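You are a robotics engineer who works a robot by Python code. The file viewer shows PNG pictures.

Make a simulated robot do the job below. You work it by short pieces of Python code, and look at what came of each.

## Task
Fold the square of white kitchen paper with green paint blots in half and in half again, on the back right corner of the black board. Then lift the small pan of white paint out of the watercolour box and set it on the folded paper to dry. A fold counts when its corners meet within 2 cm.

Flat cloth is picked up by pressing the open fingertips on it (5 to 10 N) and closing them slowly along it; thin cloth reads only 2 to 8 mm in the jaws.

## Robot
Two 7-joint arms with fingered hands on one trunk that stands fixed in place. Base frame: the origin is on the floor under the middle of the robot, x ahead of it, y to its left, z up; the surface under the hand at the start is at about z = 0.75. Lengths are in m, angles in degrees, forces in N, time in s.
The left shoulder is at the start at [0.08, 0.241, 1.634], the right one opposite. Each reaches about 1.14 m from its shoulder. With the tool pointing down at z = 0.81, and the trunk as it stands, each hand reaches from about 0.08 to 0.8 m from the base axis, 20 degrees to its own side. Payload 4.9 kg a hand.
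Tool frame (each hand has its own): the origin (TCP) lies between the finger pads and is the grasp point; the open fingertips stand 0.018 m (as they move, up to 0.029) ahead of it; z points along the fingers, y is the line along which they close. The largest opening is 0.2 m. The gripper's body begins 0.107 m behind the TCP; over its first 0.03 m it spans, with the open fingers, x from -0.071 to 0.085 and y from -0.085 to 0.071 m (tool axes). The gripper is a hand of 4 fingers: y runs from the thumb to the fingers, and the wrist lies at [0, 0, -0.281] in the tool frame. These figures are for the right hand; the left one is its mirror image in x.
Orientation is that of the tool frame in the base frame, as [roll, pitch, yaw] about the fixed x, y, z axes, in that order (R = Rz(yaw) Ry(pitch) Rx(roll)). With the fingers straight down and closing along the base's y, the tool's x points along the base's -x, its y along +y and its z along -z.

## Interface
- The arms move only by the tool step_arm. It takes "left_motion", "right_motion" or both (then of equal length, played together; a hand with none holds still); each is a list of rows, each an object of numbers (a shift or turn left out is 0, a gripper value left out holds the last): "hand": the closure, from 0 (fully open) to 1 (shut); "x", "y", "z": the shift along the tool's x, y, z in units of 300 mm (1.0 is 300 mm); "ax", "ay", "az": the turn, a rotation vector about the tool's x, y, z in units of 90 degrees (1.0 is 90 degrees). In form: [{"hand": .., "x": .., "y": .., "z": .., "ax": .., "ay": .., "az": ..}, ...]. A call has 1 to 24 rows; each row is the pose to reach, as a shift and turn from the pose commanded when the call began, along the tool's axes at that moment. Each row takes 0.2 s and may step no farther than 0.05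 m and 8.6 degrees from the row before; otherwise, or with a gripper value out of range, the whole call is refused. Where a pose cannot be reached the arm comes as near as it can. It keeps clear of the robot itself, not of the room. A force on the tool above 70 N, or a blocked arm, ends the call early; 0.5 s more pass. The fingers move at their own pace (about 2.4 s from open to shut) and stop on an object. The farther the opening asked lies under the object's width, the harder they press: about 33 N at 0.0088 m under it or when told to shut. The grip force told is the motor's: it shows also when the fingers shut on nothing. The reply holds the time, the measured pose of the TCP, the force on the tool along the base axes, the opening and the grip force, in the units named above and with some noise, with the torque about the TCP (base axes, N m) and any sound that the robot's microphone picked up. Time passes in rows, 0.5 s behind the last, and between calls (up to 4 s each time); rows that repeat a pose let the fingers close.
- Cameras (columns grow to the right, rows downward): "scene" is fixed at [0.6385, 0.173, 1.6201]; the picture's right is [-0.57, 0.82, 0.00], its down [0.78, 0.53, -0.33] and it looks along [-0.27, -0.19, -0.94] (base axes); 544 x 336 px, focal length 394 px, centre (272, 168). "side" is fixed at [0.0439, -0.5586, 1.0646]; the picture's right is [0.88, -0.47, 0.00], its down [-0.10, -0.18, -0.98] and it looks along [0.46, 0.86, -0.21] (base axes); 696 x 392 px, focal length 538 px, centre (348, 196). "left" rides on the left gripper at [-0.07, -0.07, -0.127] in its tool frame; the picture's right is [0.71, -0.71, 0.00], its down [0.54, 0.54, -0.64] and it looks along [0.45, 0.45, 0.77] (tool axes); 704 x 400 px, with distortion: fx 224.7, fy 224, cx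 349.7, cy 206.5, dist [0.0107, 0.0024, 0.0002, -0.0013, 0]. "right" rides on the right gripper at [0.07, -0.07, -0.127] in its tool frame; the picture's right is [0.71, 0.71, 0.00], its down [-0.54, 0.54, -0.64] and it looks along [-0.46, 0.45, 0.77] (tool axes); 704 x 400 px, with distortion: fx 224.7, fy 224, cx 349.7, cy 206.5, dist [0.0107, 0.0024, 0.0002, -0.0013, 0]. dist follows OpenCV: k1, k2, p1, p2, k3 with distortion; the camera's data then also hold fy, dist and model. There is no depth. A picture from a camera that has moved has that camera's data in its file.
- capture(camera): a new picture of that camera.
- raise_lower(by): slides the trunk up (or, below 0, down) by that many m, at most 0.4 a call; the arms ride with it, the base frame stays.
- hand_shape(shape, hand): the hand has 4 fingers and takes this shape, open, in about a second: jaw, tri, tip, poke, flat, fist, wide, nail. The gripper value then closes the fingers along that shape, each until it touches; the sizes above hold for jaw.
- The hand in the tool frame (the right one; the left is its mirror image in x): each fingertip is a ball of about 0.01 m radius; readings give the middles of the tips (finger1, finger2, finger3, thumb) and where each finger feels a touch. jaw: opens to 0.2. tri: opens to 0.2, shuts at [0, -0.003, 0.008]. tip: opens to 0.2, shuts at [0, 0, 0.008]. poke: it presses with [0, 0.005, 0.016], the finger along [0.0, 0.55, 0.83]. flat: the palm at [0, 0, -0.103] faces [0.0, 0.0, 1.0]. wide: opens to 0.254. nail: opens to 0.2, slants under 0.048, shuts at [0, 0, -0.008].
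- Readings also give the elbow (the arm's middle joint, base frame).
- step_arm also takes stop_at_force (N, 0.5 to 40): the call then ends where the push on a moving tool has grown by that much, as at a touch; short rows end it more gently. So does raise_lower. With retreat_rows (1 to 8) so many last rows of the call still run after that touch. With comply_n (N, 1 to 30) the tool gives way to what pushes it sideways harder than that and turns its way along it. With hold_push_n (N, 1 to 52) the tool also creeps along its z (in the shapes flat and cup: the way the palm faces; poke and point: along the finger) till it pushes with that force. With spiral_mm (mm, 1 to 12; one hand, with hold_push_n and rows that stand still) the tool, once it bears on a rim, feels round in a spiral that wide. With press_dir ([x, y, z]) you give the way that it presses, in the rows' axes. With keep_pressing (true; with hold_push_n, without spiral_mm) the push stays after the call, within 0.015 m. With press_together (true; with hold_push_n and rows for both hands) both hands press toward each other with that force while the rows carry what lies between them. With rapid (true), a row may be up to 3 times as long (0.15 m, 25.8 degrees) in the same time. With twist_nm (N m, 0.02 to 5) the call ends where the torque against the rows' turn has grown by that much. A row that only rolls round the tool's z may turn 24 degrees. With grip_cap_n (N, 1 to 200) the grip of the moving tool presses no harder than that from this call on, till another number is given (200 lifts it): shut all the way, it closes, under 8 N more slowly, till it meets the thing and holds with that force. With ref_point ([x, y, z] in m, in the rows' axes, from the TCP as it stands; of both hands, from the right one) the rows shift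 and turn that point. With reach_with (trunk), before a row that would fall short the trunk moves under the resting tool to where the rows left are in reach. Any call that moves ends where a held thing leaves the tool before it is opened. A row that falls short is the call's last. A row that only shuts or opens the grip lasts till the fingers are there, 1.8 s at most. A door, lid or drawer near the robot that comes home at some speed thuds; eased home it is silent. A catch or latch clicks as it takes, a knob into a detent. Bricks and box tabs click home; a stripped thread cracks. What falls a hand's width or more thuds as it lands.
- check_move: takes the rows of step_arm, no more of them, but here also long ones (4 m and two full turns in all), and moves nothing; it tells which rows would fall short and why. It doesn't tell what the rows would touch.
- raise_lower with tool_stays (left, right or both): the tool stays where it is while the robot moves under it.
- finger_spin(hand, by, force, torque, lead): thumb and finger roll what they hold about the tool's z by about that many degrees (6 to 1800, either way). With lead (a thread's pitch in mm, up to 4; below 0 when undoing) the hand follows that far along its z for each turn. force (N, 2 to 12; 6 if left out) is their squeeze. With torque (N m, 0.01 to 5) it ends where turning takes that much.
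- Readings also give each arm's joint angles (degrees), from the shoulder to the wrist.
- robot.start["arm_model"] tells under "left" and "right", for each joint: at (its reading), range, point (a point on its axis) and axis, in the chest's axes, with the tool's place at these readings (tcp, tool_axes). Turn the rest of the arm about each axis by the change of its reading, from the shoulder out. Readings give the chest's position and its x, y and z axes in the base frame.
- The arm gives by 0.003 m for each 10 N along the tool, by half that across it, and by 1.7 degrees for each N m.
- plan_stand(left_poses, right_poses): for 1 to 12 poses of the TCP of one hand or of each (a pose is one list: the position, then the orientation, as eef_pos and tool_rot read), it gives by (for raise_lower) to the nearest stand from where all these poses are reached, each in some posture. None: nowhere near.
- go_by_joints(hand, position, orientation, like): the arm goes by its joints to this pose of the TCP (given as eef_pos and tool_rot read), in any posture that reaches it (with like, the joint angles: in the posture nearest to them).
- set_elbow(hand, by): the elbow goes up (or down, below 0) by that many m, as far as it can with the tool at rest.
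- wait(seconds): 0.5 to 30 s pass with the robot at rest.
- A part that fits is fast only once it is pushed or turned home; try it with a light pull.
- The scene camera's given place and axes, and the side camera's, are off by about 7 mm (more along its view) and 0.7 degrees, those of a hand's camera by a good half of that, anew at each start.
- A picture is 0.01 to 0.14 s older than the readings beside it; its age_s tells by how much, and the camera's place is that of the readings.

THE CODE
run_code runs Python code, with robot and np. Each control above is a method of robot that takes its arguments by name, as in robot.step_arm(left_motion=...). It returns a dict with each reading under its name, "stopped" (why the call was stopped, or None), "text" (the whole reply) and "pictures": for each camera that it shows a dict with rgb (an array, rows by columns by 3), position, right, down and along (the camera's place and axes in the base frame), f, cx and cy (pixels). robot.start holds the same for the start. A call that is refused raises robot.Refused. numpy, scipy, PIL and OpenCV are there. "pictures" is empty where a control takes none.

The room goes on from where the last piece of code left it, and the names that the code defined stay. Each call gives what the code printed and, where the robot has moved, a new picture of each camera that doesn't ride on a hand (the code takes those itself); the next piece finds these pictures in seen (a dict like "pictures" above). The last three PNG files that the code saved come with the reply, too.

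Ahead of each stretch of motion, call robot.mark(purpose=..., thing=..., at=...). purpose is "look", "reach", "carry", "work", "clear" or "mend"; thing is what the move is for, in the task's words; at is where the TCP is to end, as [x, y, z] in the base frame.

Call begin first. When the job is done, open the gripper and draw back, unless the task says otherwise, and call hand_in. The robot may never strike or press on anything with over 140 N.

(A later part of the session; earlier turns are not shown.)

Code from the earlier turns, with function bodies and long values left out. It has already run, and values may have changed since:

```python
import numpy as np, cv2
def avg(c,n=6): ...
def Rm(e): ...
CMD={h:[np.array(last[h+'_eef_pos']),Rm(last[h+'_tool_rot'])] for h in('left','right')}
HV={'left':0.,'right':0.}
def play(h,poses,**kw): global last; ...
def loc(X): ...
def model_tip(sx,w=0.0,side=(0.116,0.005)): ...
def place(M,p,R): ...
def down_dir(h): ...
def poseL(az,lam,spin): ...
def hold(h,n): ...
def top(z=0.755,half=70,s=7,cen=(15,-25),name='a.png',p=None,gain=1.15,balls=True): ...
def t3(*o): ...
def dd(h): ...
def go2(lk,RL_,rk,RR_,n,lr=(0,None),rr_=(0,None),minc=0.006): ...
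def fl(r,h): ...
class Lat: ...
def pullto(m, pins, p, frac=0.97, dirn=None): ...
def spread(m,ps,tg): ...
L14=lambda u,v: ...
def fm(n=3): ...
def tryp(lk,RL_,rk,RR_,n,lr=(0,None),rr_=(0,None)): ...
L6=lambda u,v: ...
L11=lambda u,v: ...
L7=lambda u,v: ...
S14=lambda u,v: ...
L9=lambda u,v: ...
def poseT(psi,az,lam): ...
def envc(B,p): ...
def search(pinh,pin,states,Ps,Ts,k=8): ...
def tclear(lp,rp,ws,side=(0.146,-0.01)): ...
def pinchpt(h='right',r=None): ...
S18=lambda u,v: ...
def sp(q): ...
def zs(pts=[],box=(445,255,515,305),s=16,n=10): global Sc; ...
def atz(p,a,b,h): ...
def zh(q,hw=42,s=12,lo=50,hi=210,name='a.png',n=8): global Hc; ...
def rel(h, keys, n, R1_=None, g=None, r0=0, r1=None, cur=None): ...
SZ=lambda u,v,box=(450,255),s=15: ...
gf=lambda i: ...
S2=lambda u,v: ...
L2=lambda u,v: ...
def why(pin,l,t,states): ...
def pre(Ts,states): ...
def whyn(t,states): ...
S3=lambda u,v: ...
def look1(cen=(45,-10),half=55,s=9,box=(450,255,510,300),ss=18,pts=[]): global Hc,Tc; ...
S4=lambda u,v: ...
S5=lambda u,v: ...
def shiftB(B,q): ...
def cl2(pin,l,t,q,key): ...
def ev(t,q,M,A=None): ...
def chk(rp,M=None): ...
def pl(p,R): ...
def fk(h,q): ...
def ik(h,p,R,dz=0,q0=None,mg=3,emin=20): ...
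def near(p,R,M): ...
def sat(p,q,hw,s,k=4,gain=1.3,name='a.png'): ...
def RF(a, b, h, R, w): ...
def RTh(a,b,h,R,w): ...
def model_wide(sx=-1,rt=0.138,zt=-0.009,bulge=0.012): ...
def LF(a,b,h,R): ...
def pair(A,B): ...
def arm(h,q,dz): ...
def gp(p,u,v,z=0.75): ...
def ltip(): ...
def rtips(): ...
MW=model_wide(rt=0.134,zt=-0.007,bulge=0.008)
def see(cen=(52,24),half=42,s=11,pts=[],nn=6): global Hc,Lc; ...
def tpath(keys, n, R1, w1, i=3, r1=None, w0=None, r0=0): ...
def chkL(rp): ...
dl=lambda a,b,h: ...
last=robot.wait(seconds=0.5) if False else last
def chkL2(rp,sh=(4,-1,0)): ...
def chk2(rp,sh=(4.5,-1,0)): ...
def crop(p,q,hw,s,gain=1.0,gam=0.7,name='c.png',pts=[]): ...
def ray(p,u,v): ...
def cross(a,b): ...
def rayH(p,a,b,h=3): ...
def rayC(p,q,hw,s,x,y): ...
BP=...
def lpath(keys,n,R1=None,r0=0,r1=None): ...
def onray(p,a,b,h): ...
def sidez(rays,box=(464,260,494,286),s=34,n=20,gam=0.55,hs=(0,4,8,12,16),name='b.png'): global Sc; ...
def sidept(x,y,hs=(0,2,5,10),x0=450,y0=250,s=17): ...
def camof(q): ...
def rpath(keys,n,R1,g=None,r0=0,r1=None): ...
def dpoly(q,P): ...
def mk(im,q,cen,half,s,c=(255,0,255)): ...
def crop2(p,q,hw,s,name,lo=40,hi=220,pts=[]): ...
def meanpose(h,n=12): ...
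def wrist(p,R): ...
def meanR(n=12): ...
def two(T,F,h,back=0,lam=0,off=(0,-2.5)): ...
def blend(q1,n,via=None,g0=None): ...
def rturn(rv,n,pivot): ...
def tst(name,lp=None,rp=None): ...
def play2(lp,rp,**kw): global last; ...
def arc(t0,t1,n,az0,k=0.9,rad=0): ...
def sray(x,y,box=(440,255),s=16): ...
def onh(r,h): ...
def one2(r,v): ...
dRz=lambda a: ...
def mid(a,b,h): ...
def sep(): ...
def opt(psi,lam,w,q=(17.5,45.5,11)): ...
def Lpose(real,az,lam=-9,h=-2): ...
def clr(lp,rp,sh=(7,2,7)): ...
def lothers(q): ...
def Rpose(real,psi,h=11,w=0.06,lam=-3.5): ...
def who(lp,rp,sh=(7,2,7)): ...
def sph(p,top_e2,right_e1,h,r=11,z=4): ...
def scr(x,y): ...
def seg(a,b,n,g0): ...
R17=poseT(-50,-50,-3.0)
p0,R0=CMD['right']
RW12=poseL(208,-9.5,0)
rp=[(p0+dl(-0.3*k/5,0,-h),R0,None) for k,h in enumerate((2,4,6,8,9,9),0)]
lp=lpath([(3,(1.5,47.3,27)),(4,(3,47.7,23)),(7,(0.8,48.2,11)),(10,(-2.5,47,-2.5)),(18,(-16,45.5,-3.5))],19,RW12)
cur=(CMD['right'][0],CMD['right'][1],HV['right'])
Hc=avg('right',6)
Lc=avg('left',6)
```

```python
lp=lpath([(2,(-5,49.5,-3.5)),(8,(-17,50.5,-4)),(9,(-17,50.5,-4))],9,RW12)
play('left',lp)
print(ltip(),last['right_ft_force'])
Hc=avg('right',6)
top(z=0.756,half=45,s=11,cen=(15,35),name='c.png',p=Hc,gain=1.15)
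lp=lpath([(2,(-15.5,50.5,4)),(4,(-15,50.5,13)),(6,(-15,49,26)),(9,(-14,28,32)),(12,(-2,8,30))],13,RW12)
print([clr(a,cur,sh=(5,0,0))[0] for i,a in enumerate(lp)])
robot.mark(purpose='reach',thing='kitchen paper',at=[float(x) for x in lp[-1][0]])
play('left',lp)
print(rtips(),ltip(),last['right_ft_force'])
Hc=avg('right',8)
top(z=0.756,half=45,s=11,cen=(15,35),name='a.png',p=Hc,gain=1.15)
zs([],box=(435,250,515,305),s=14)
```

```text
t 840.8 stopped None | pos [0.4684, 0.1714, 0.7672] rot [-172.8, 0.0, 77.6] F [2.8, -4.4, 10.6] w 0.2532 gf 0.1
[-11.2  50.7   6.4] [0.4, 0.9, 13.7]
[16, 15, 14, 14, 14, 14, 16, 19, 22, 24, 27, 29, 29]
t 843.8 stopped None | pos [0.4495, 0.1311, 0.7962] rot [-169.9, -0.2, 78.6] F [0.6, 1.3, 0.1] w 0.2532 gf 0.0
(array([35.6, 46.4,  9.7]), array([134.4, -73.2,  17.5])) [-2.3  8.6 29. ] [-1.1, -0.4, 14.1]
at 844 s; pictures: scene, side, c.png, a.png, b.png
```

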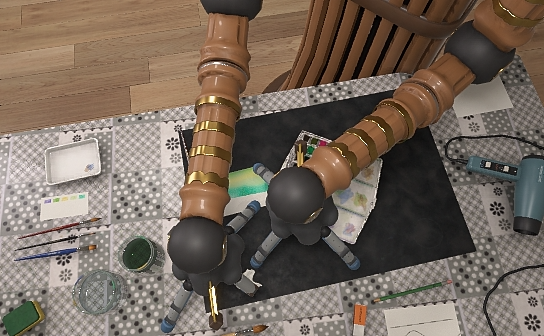

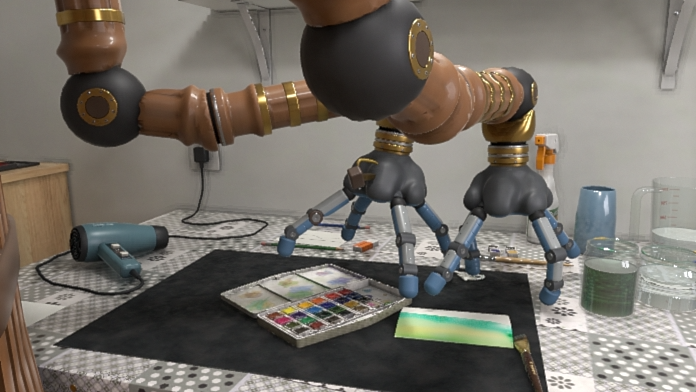

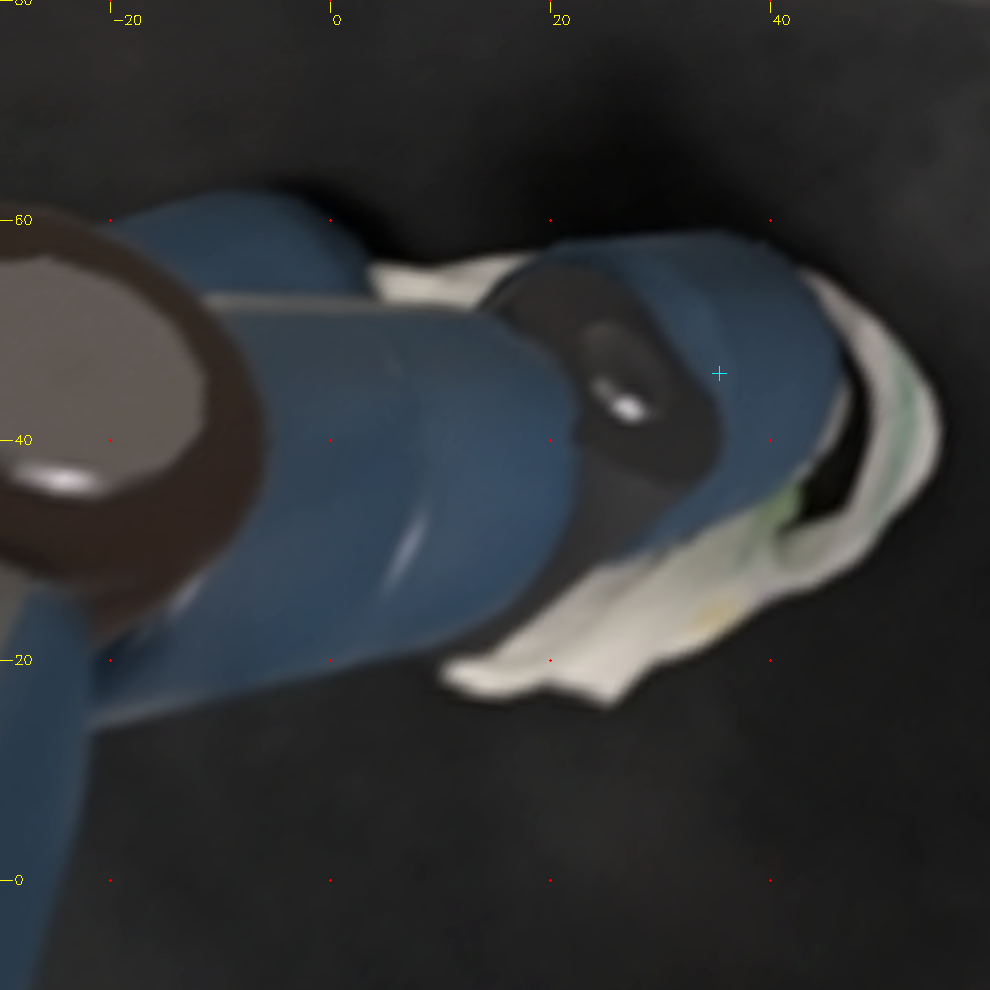

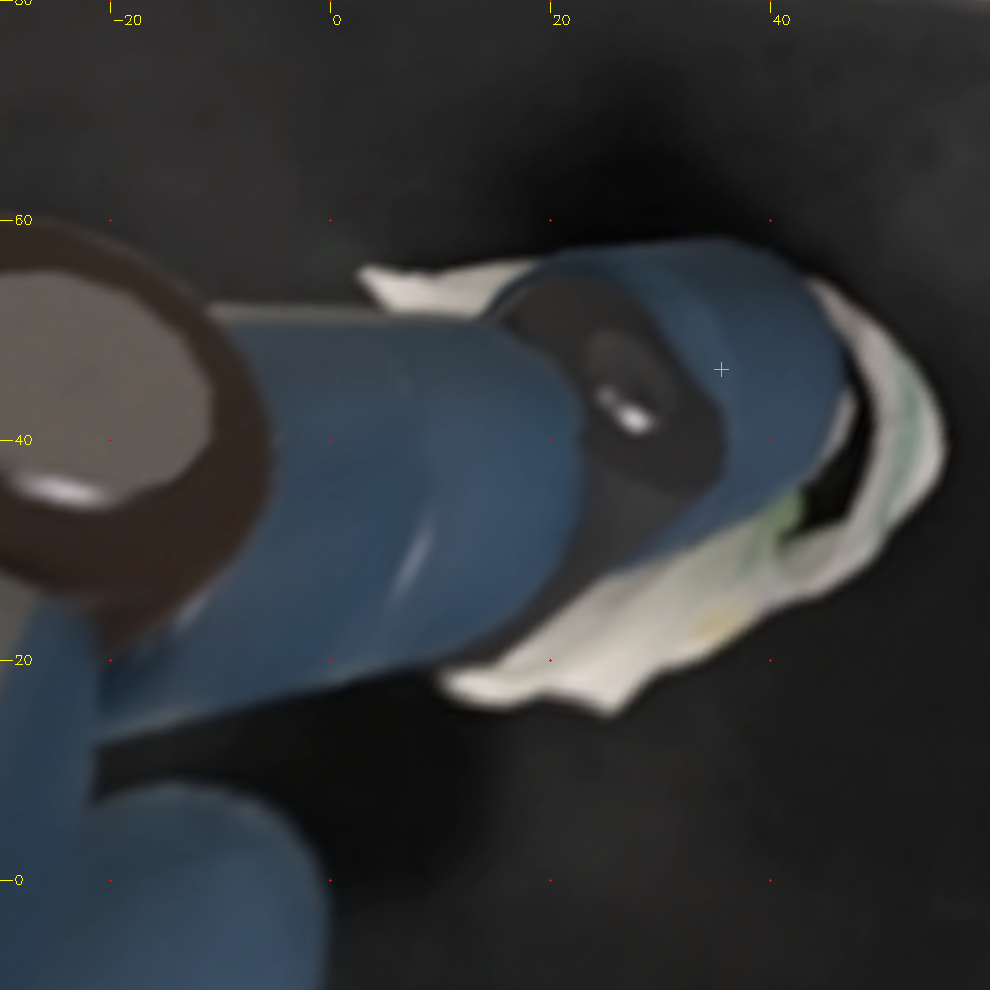

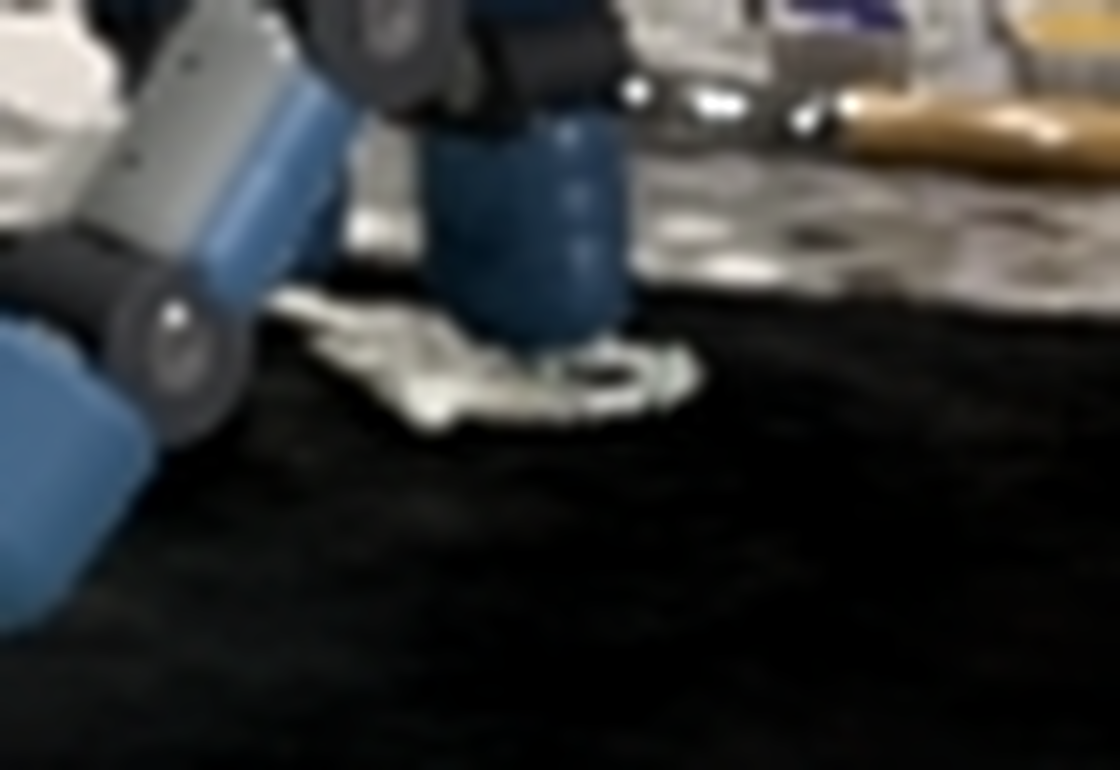

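```python
RW13=poseL(195,-9.5,0)
cur=(CMD['right'][0],CMD['right'][1],HV['right'])
lp=lpath([(3,(14,14,28)),(6,(27,22.5,22)),(8,(28.5,24,16))],9,RW13,r1=7)
print([clr(a,cur,sh=(5,0,0))[0] for i,a in enumerate(lp)]);tst('x',lp=lp)
robot.mark(purpose='reach',thing='kitchen paper',at=[float(x) for x in lp[-1][0]+dl(0,0,-15)])
play('left',lp)
print(rtips(),ltip(),last['right_ft_force'])
Hc=avg('right',8)
top(z=0.756,half=45,s=11,cen=(25,30),name='a.png',p=Hc,gain=1.15)
zs([],box=(435,250,515,305),s=14)
print(loc(np.array(Hc['position'])))
```

```text
[24, 19, 15, 9, 4, 0, -2, -4, -4]
x | ['every row is in reach']
t 845.9 stopped None | pos [0.4916, 0.1528, 0.7803] rot [-170.0, -0.1, 65.4] F [0.1, -0.6, -0.5] w 0.2532 gf 0.1
(array([35.6, 46.4,  9.2]), array([134.4, -73.2,  17. ])) [28.8 23.4 13.1] [-0.6, 0.7, 13.8]
[ 89.8231  85.8678 145.9   ]
at 846 s; pictures: scene, side, a.png, b.png
```

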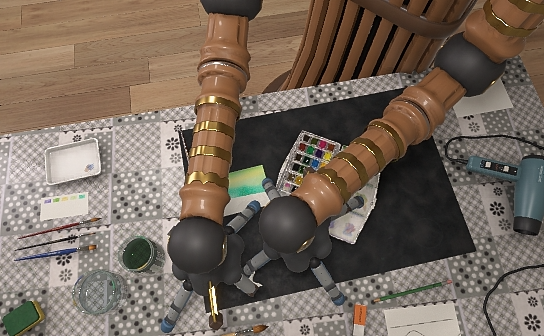

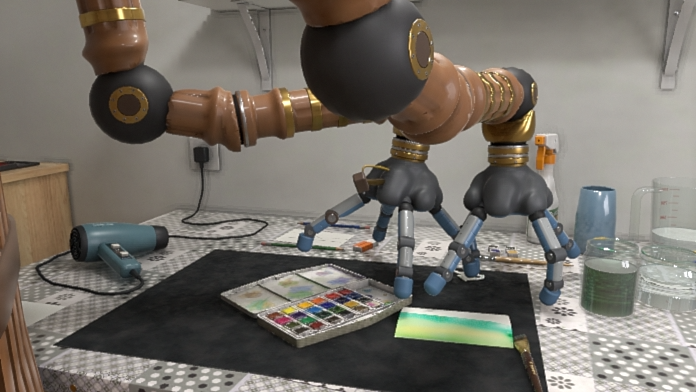

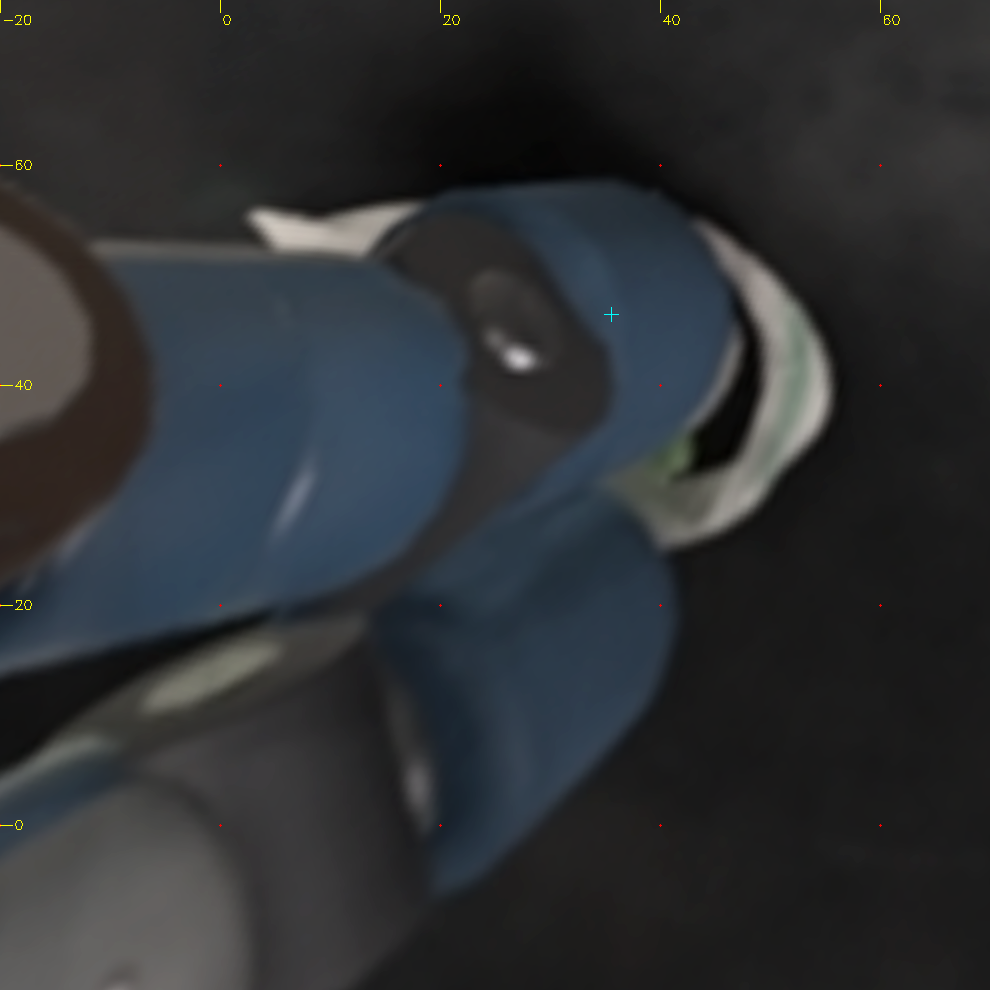

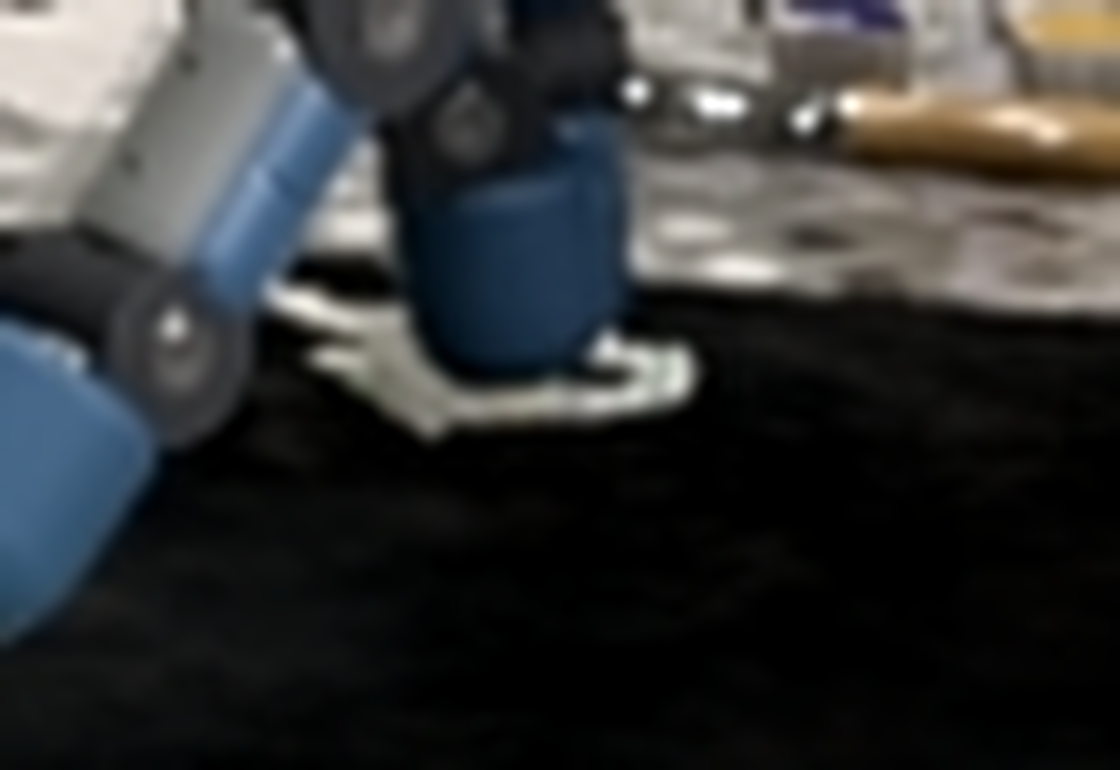

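```python
lp=lpath([(2,(29,25.6,10)),(5,(28,25.3,-3)),(12,(38,17,-4)),(13,(38,17,-4))],13,RW13)
print([clr(a,cur,sh=(5,0,0 if i<2 else 7))[0] for i,a in enumerate(lp)])
robot.mark(purpose='work',thing='kitchen paper',at=[float(x) for x in lp[-1][0]])
play('left',lp)
print(rtips(),ltip(),last['right_ft_force'])
Hc=avg('right',8)
top(z=0.756,half=45,s=11,cen=(25,30),name='a.png',p=Hc,gain=1.15)
zs([],box=(435,250,515,305),s=14)
```

```text
[-5, -6, -6, -5, -5, -5, -4, -3, -1, 1, 0, 0, 0]
t 849.0 stopped None | pos [0.4973, 0.1427, 0.7681] rot [-173.5, -0.3, 66.6] F [-2.4, 5.1, 12.8] w 0.2532 gf 0.0
(array([38.4, 44.7, 10.7]), array([135.2, -74.1,  18.4])) [42.  22.9 10.5] [3.1, -1.4, 13.4]
at 849 s; pictures: scene, side, a.png, b.png
```

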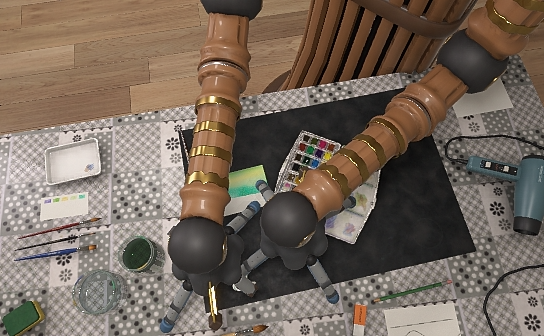

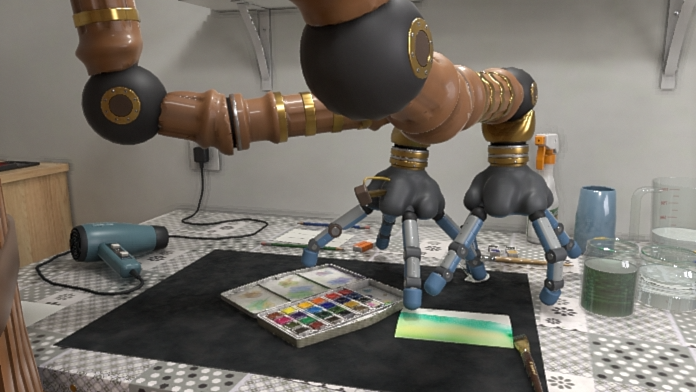

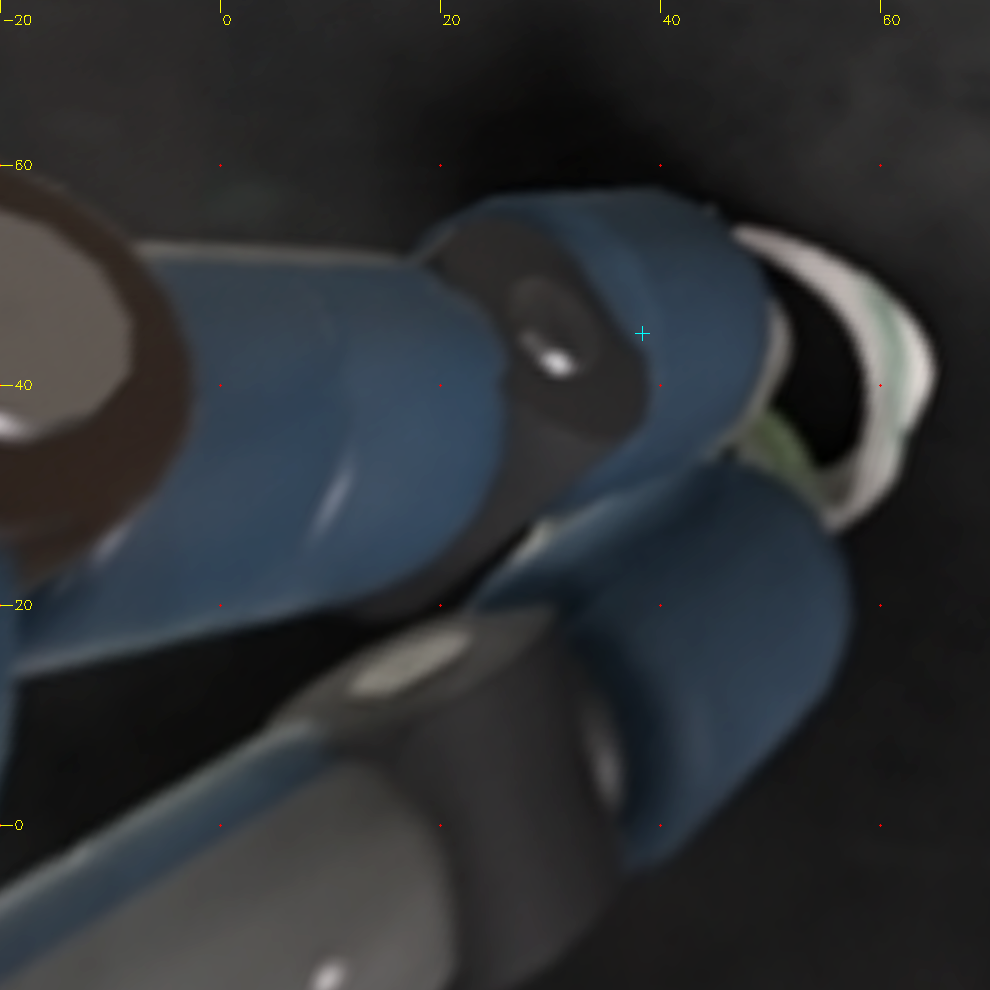

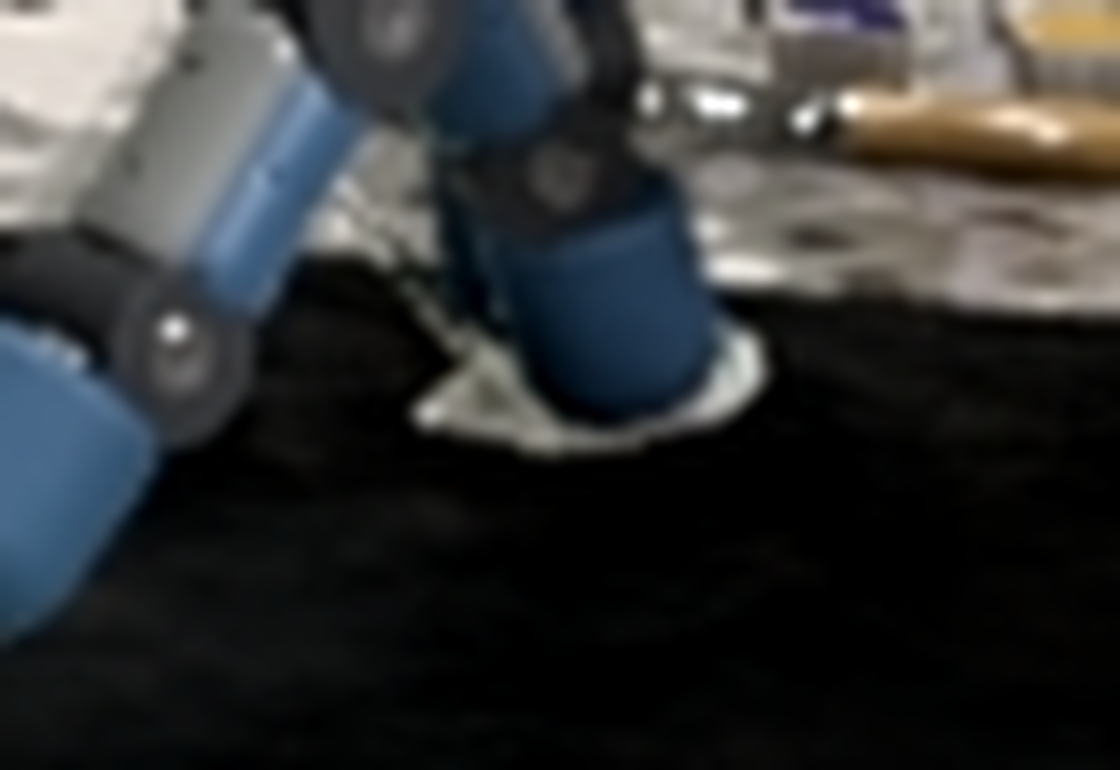

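```python
Lm=(np.array(last['left_eef_pos']),Rm(last['left_tool_rot']));Rr=(np.array(last['right_eef_pos']),Rm(last['right_tool_rot']),HV['right'])
def who3(lp,rp,sh):
    A=place(MW,lp[0]+dl(*sh),lp[1]);B=place(model_tip(1,0.2*(1-rp[2]),(0.146,-0.012)),rp[0],rp[1])
    D=np.linalg.norm(A[:,None,:3]-B[None,:,:3],axis=2)-A[:,None,3]-B[None,:,3];out=[];used=[]
    for k in np.argsort(D.ravel())[:400]:
        i,j=np.unravel_index(k,D.shape);a=loc(A[i,:3])
        if all(np.linalg.norm(a-u)>35 for u in used): used.append(a);out.append((round(D[i,j]*1000),a.round().tolist(),loc(B[j,:3]).round().tolist()))
    return out[:4]
for sh in ((4.5,-1.5,0),(7,-9,0),(4.5,-11,0)): print(sh,who3(Lm,Rr,sh))
print(last['left_touch'] if 'left_touch' in last else None,last.get('right_touch'))
print(last['text'][-900:])
```

```text
(4.5, -1.5, 0) [(2, [40.0, 19.0, 8.0], [38.0, 45.0, 9.0]), (14, [-57.0, -10.0, 299.0], [72.0, -7.0, 307.0]), (17, [31.0, 17.0, 48.0], [27.0, 57.0, 50.0]), (20, [-50.0, -137.0, 52.0], [-28.0, -106.0, 31.0])]
(7, -9, 0) [(9, [43.0, 12.0, 8.0], [38.0, 45.0, 9.0]), (12, [-55.0, -18.0, 299.0], [72.0, -7.0, 307.0]), (24, [-48.0, -144.0, 52.0], [-28.0, -106.0, 31.0]), (24, [27.0, 7.0, 65.0], [32.0, 50.0, 86.0])]
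(4.5, -11, 0) [(11, [40.0, 10.0, 8.0], [38.0, 45.0, 9.0]), (14, [-57.0, -20.0, 299.0], [72.0, -7.0, 307.0]), (26, [31.0, 7.0, 48.0], [27.0, 57.0, 50.0]), (27, [-50.0, -146.0, 52.0], [-28.0, -106.0, 31.0])]
None None
8], [0.0002, 0.1404, -0.0104], [0.1371, -0.0004, -0.0091], [-0.0004, -0.1368, -0.0121]]
left_joint angles: [-7.4, 0.3, -6.9, 95.5, -1.2, -102.1, -9.2]
left_elbow: [0.1255, 0.2285, 1.0463]
right_eef_pos: [0.6369, 0.0306, 0.7743]
right_tool_rot: [177.1, -1.2, -0.3]
right_ft_force: [3.1, -1.4, 13.4]
right_still pressing with: 14
right_torque: [1.07, -0.04, -0.18]
right_grip_width: 0.1333
right_finger_force: 0.0
right_shape: tip
right_fingertips: [[0.146, 0.0004, -0.0133], [0.0006, 0.0773, 0.0078], [-0.1442, 0.0011, -0.0111], [0.0, -0.0761, 0.0078]]
right_joint angles: [-21.8, 22.1, -8.4, 68.3, 0.0, -90.5, 119.9]
right_elbow: [0.2694, -0.1581, 1.0983]
left joints allow a turn about the tool's z of: [160.0, -180.0]
trunk travel left (down, up): [-0.512, 0.328]
chest position: [0.0024, 0.0003, 1.4937]
chest axes: [[1.0, 0.0, -0.0014], [0.0, 1.0, -0.0006], [0.0014, 0.0006, 1.0]]
stops so far: 1
at 849 s; pictures: none, as the robot has not moved
```

```python
lp=lpath([(7,(41,6,-4)),(9,(41,6,-4))],9,RW13)
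play('left',lp)
print(rtips(),ltip(),last['right_ft_force'])
Hc=avg('right',8)
top(z=0.756,half=45,s=11,cen=(30,30),name='a.png',p=Hc,gain=1.15)
zs([],box=(435,250,515,305),s=14)
```

```text
t 851.3 stopped None | pos [0.4952, 0.1324, 0.7684] rot [-173.7, -0.4, 67.6] F [3.5, 6.4, 13.4] w 0.2532 gf 0.1
(array([39. , 43.2, 10.7]), array([136.7, -74.8,  18.4])) [44.  14.7 10.8] [-0.7, -5.3, 13.8]
at 851 s; pictures: scene, side, a.png, b.png
```

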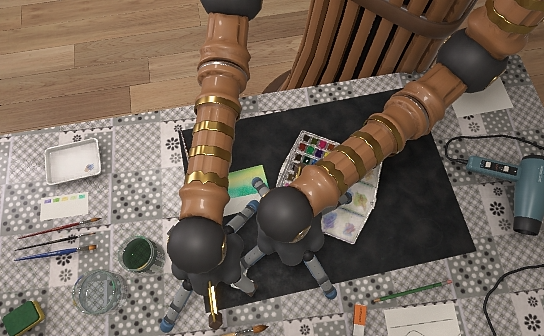

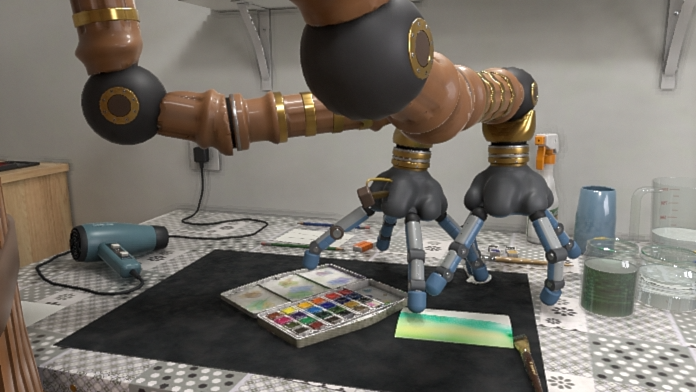

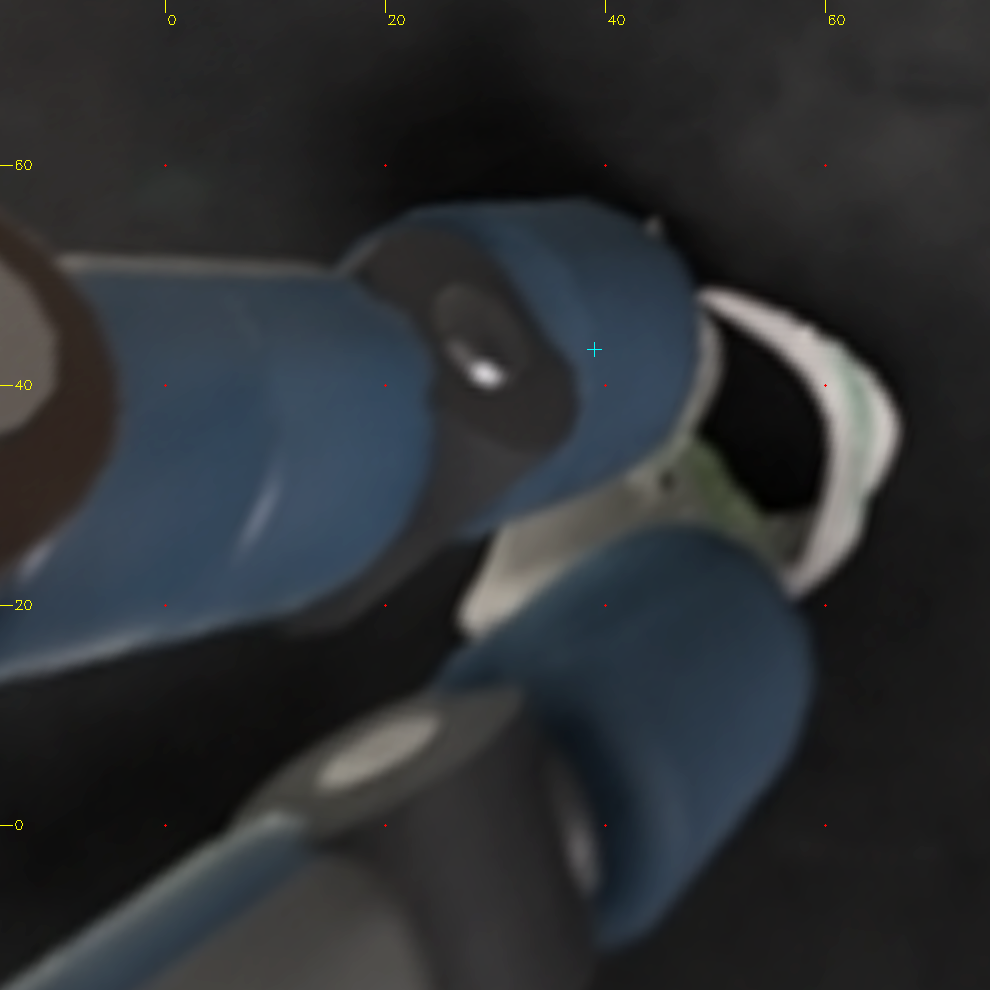

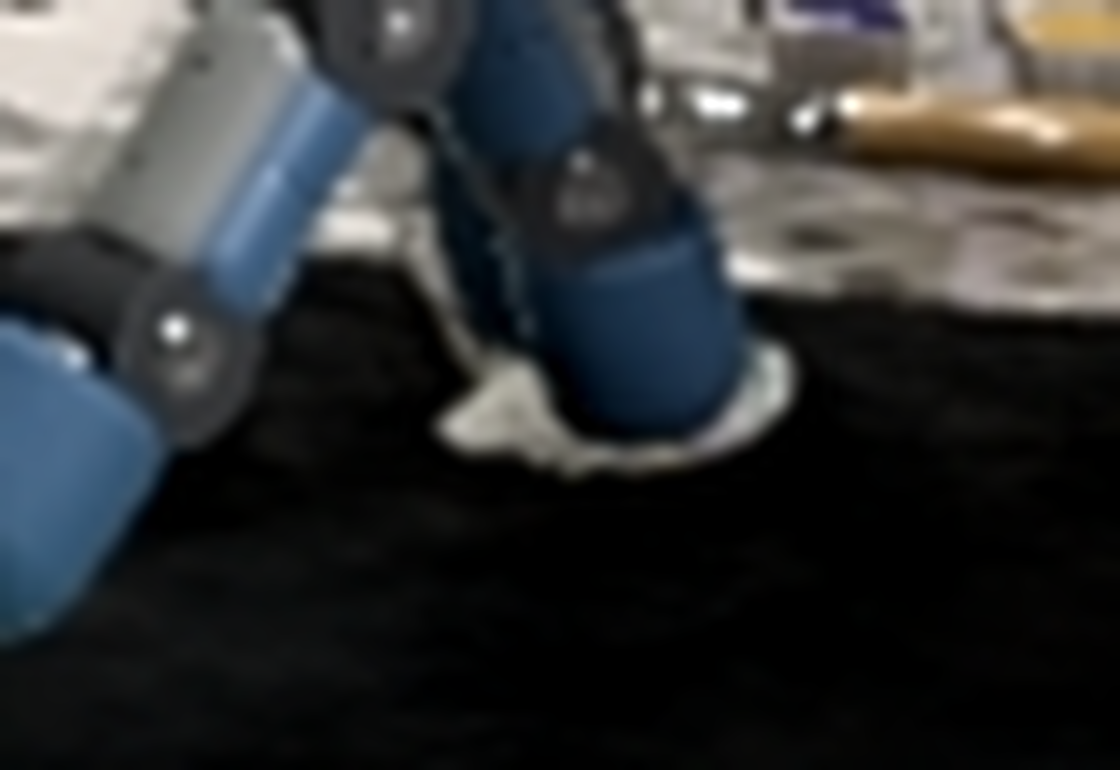

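```python
lp=lpath([(5,(42,-0.5,-4)),(10,(42,-0.5,-4))],10,RW13)
play('left',lp)
print(rtips(),ltip(),last['right_ft_force'])
Hc=avg('right',8)
top(z=0.756,half=45,s=11,cen=(30,30),name='a.png',p=Hc,gain=1.15)
zs([],box=(435,250,515,305),s=14)
```

```text
t 853.5 stopped None | pos [0.4925, 0.1268, 0.768] rot [-173.6, -0.3, 67.8] F [2.8, 6.8, 14.5] w 0.2532 gf 0.0
(array([38.6, 42.5, 10.4]), array([136.7, -75.2,  18.5])) [45.3  9.1 10.2] [-1.8, -5.9, 15.4]
at 854 s; pictures: scene, side, a.png, b.png
```

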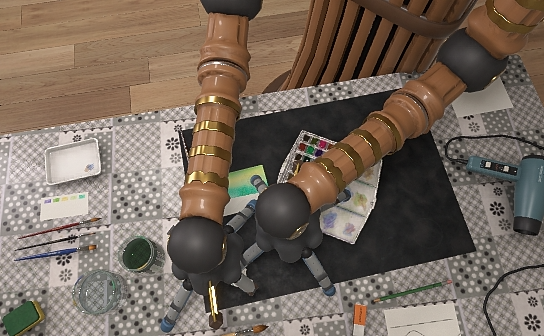

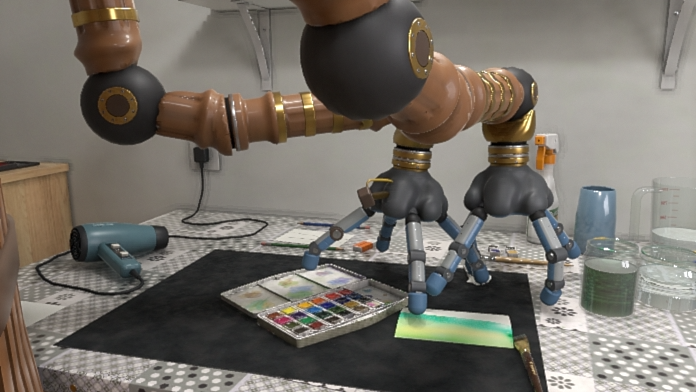

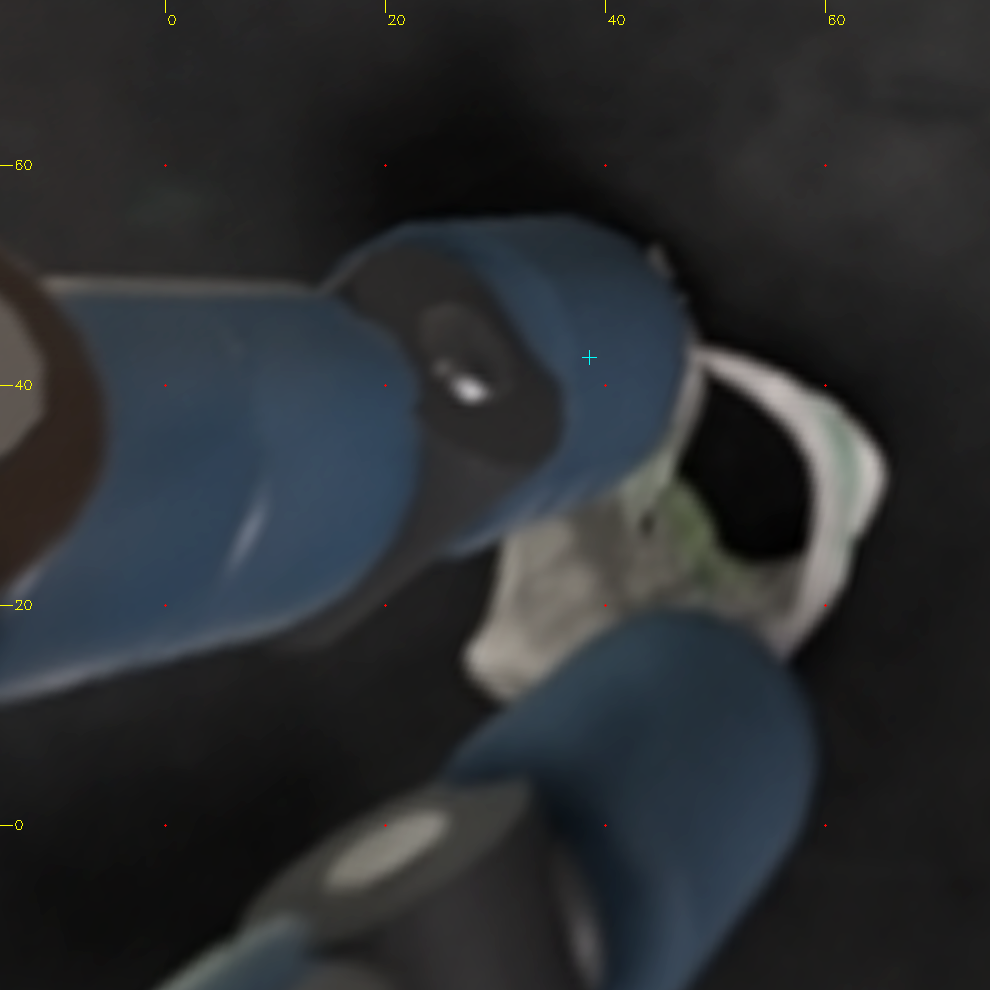

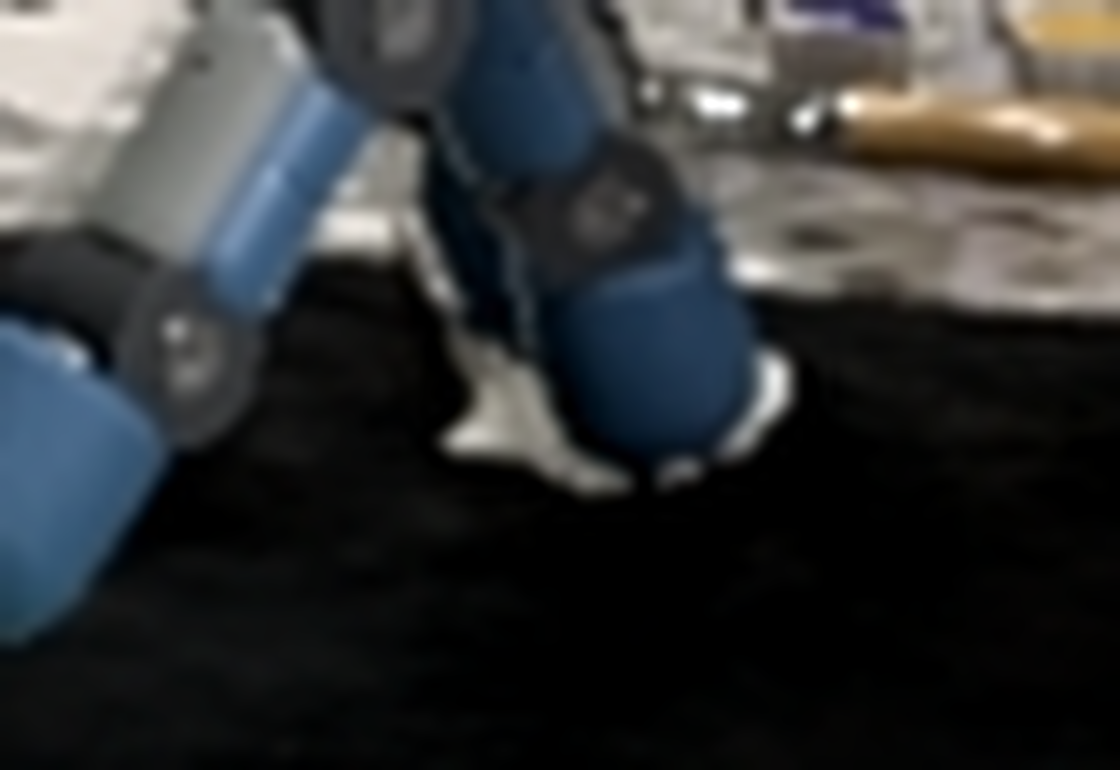

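```python
lp=lpath([(2,(43.5,5,0)),(4,(44,7.5,9)),(6,(43,7.5,20)),(7,(40,6,28)),(10,(10,-2,36)),(12,(-14,2,36))],13,RW12,r0=7,r1=12)
Rr=(np.array(last['right_eef_pos']),Rm(last['right_tool_rot']),HV['right'])
print([clr(a,Rr,sh=(5,0,0))[0] for i,a in enumerate(lp)])
robot.mark(purpose='clear',thing='kitchen paper',at=[float(x) for x in lp[-1][0]])
play('left',lp)
print(rtips(),ltip(),last['right_ft_force'])
Hc=avg('right',8)
top(z=0.756,half=45,s=11,cen=(30,30),name='a.png',p=Hc,gain=1.15)
zs([],box=(435,250,515,305),s=14)
```

```text
[-2, -3, -4, -4, -4, -3, 1, 8, 19, 30, 39, 43, 43]
t 856.6 stopped None | pos [0.4353, 0.1332, 0.8012] rot [-169.8, 0.1, 78.6] F [-0.4, -0.7, 0.5] w 0.2531 gf 0.0
(array([36.8, 44.8, 10.2]), array([136. , -74.3,  17.9])) [-13.7   1.   33.5] [-1.4, -1.1, 13.9]
at 857 s; pictures: scene, side, a.png, b.png
```

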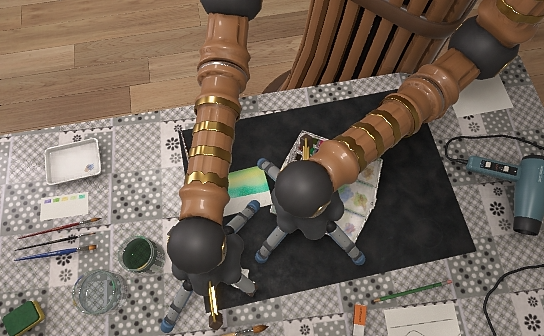

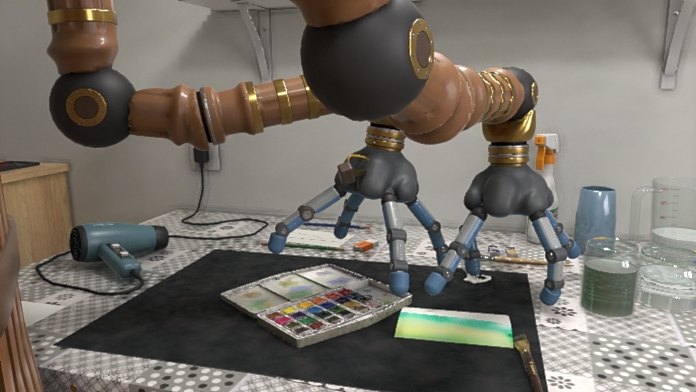

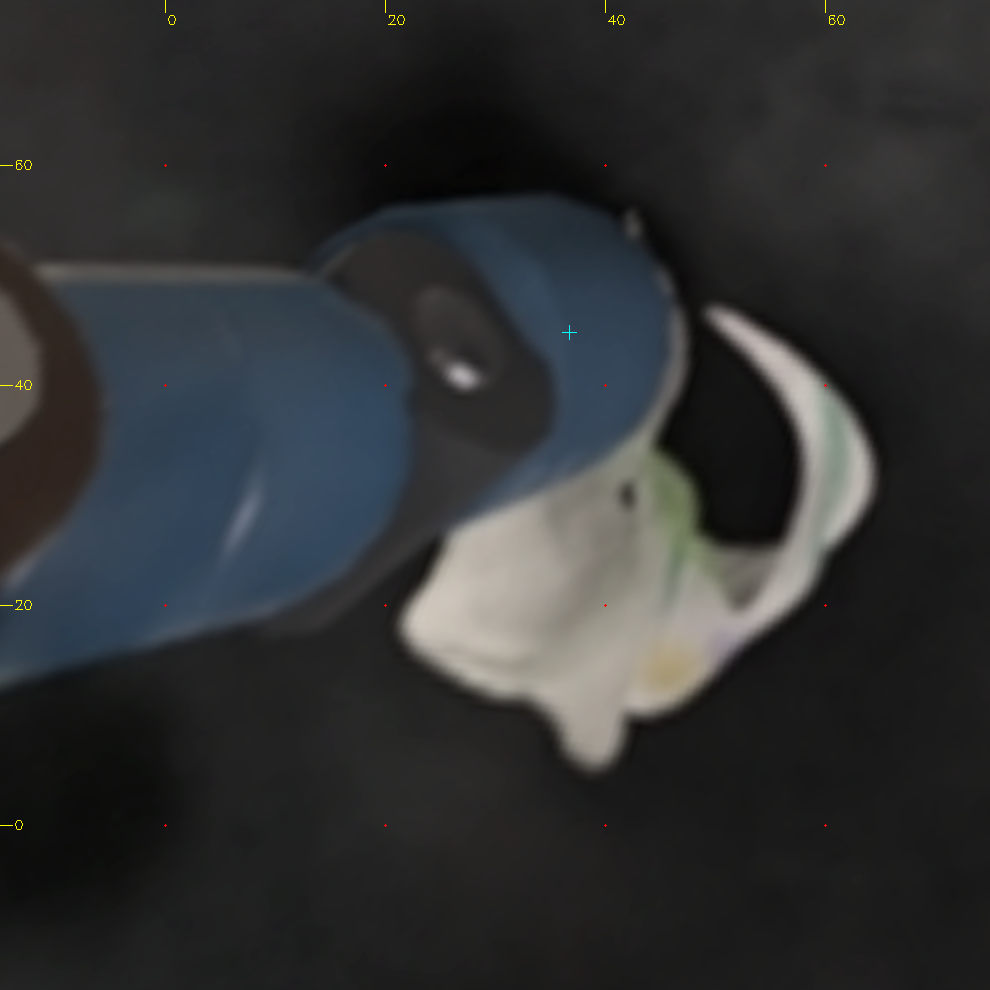

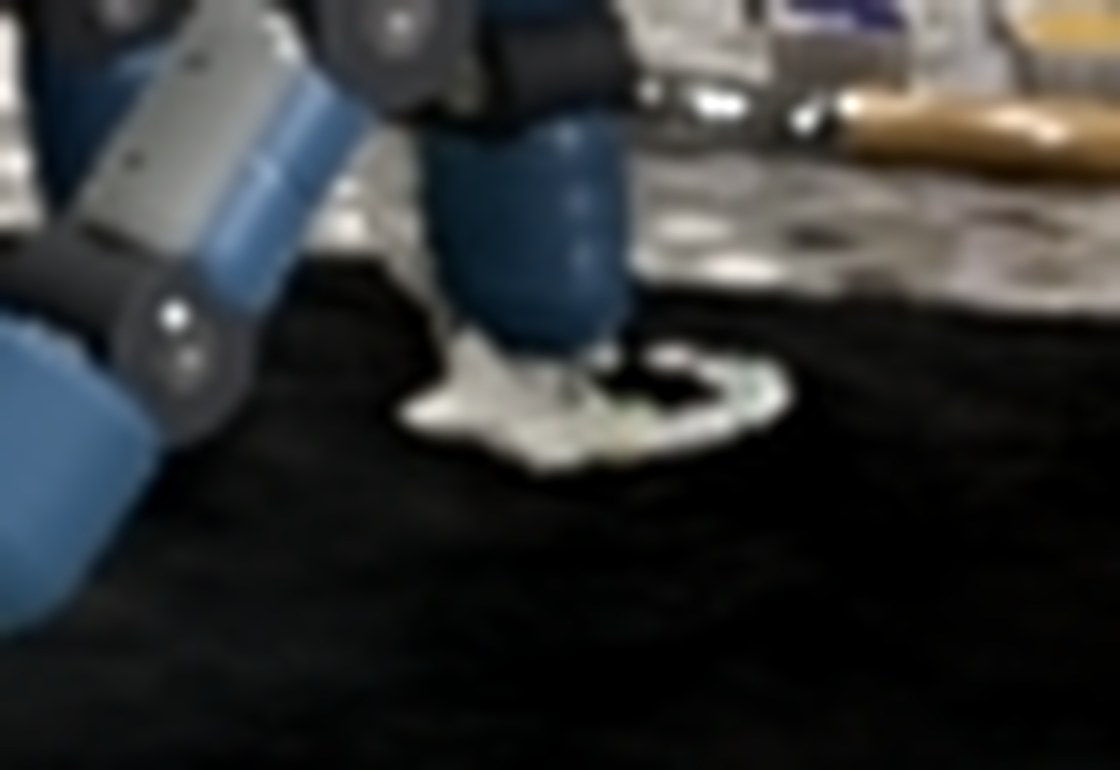

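```python
p0,R0=CMD['right']
rp=[(p0+dl(*q),R17,None) for q in [(0,-0.5,3),(0,-1,6),(0.5,-1,10),(1,-1,15),(3,-1,21),(7,-2,27)]]
goal=Rpose((72,8),-25,h=40,w=0.06,lam=-3)
rp+=seg((rp[-1][0]+dl(0,0,4),R17),goal,8,HV['right'])+[goal]
print(chk2(rp,sh=(5,2,0)));tst('x',rp=rp)
```

```text
[(40, 25), (39, 25), (39, 24), (39, 23), (40, 21), (43, 18), (41, 16), (39, 13), (37, 10), (36, 6), (37, 6), (40, 8), (42, 10), (44, 12), (44, 12)]
x | ['every row is in reach']
at 857 s; pictures: scene, side
```

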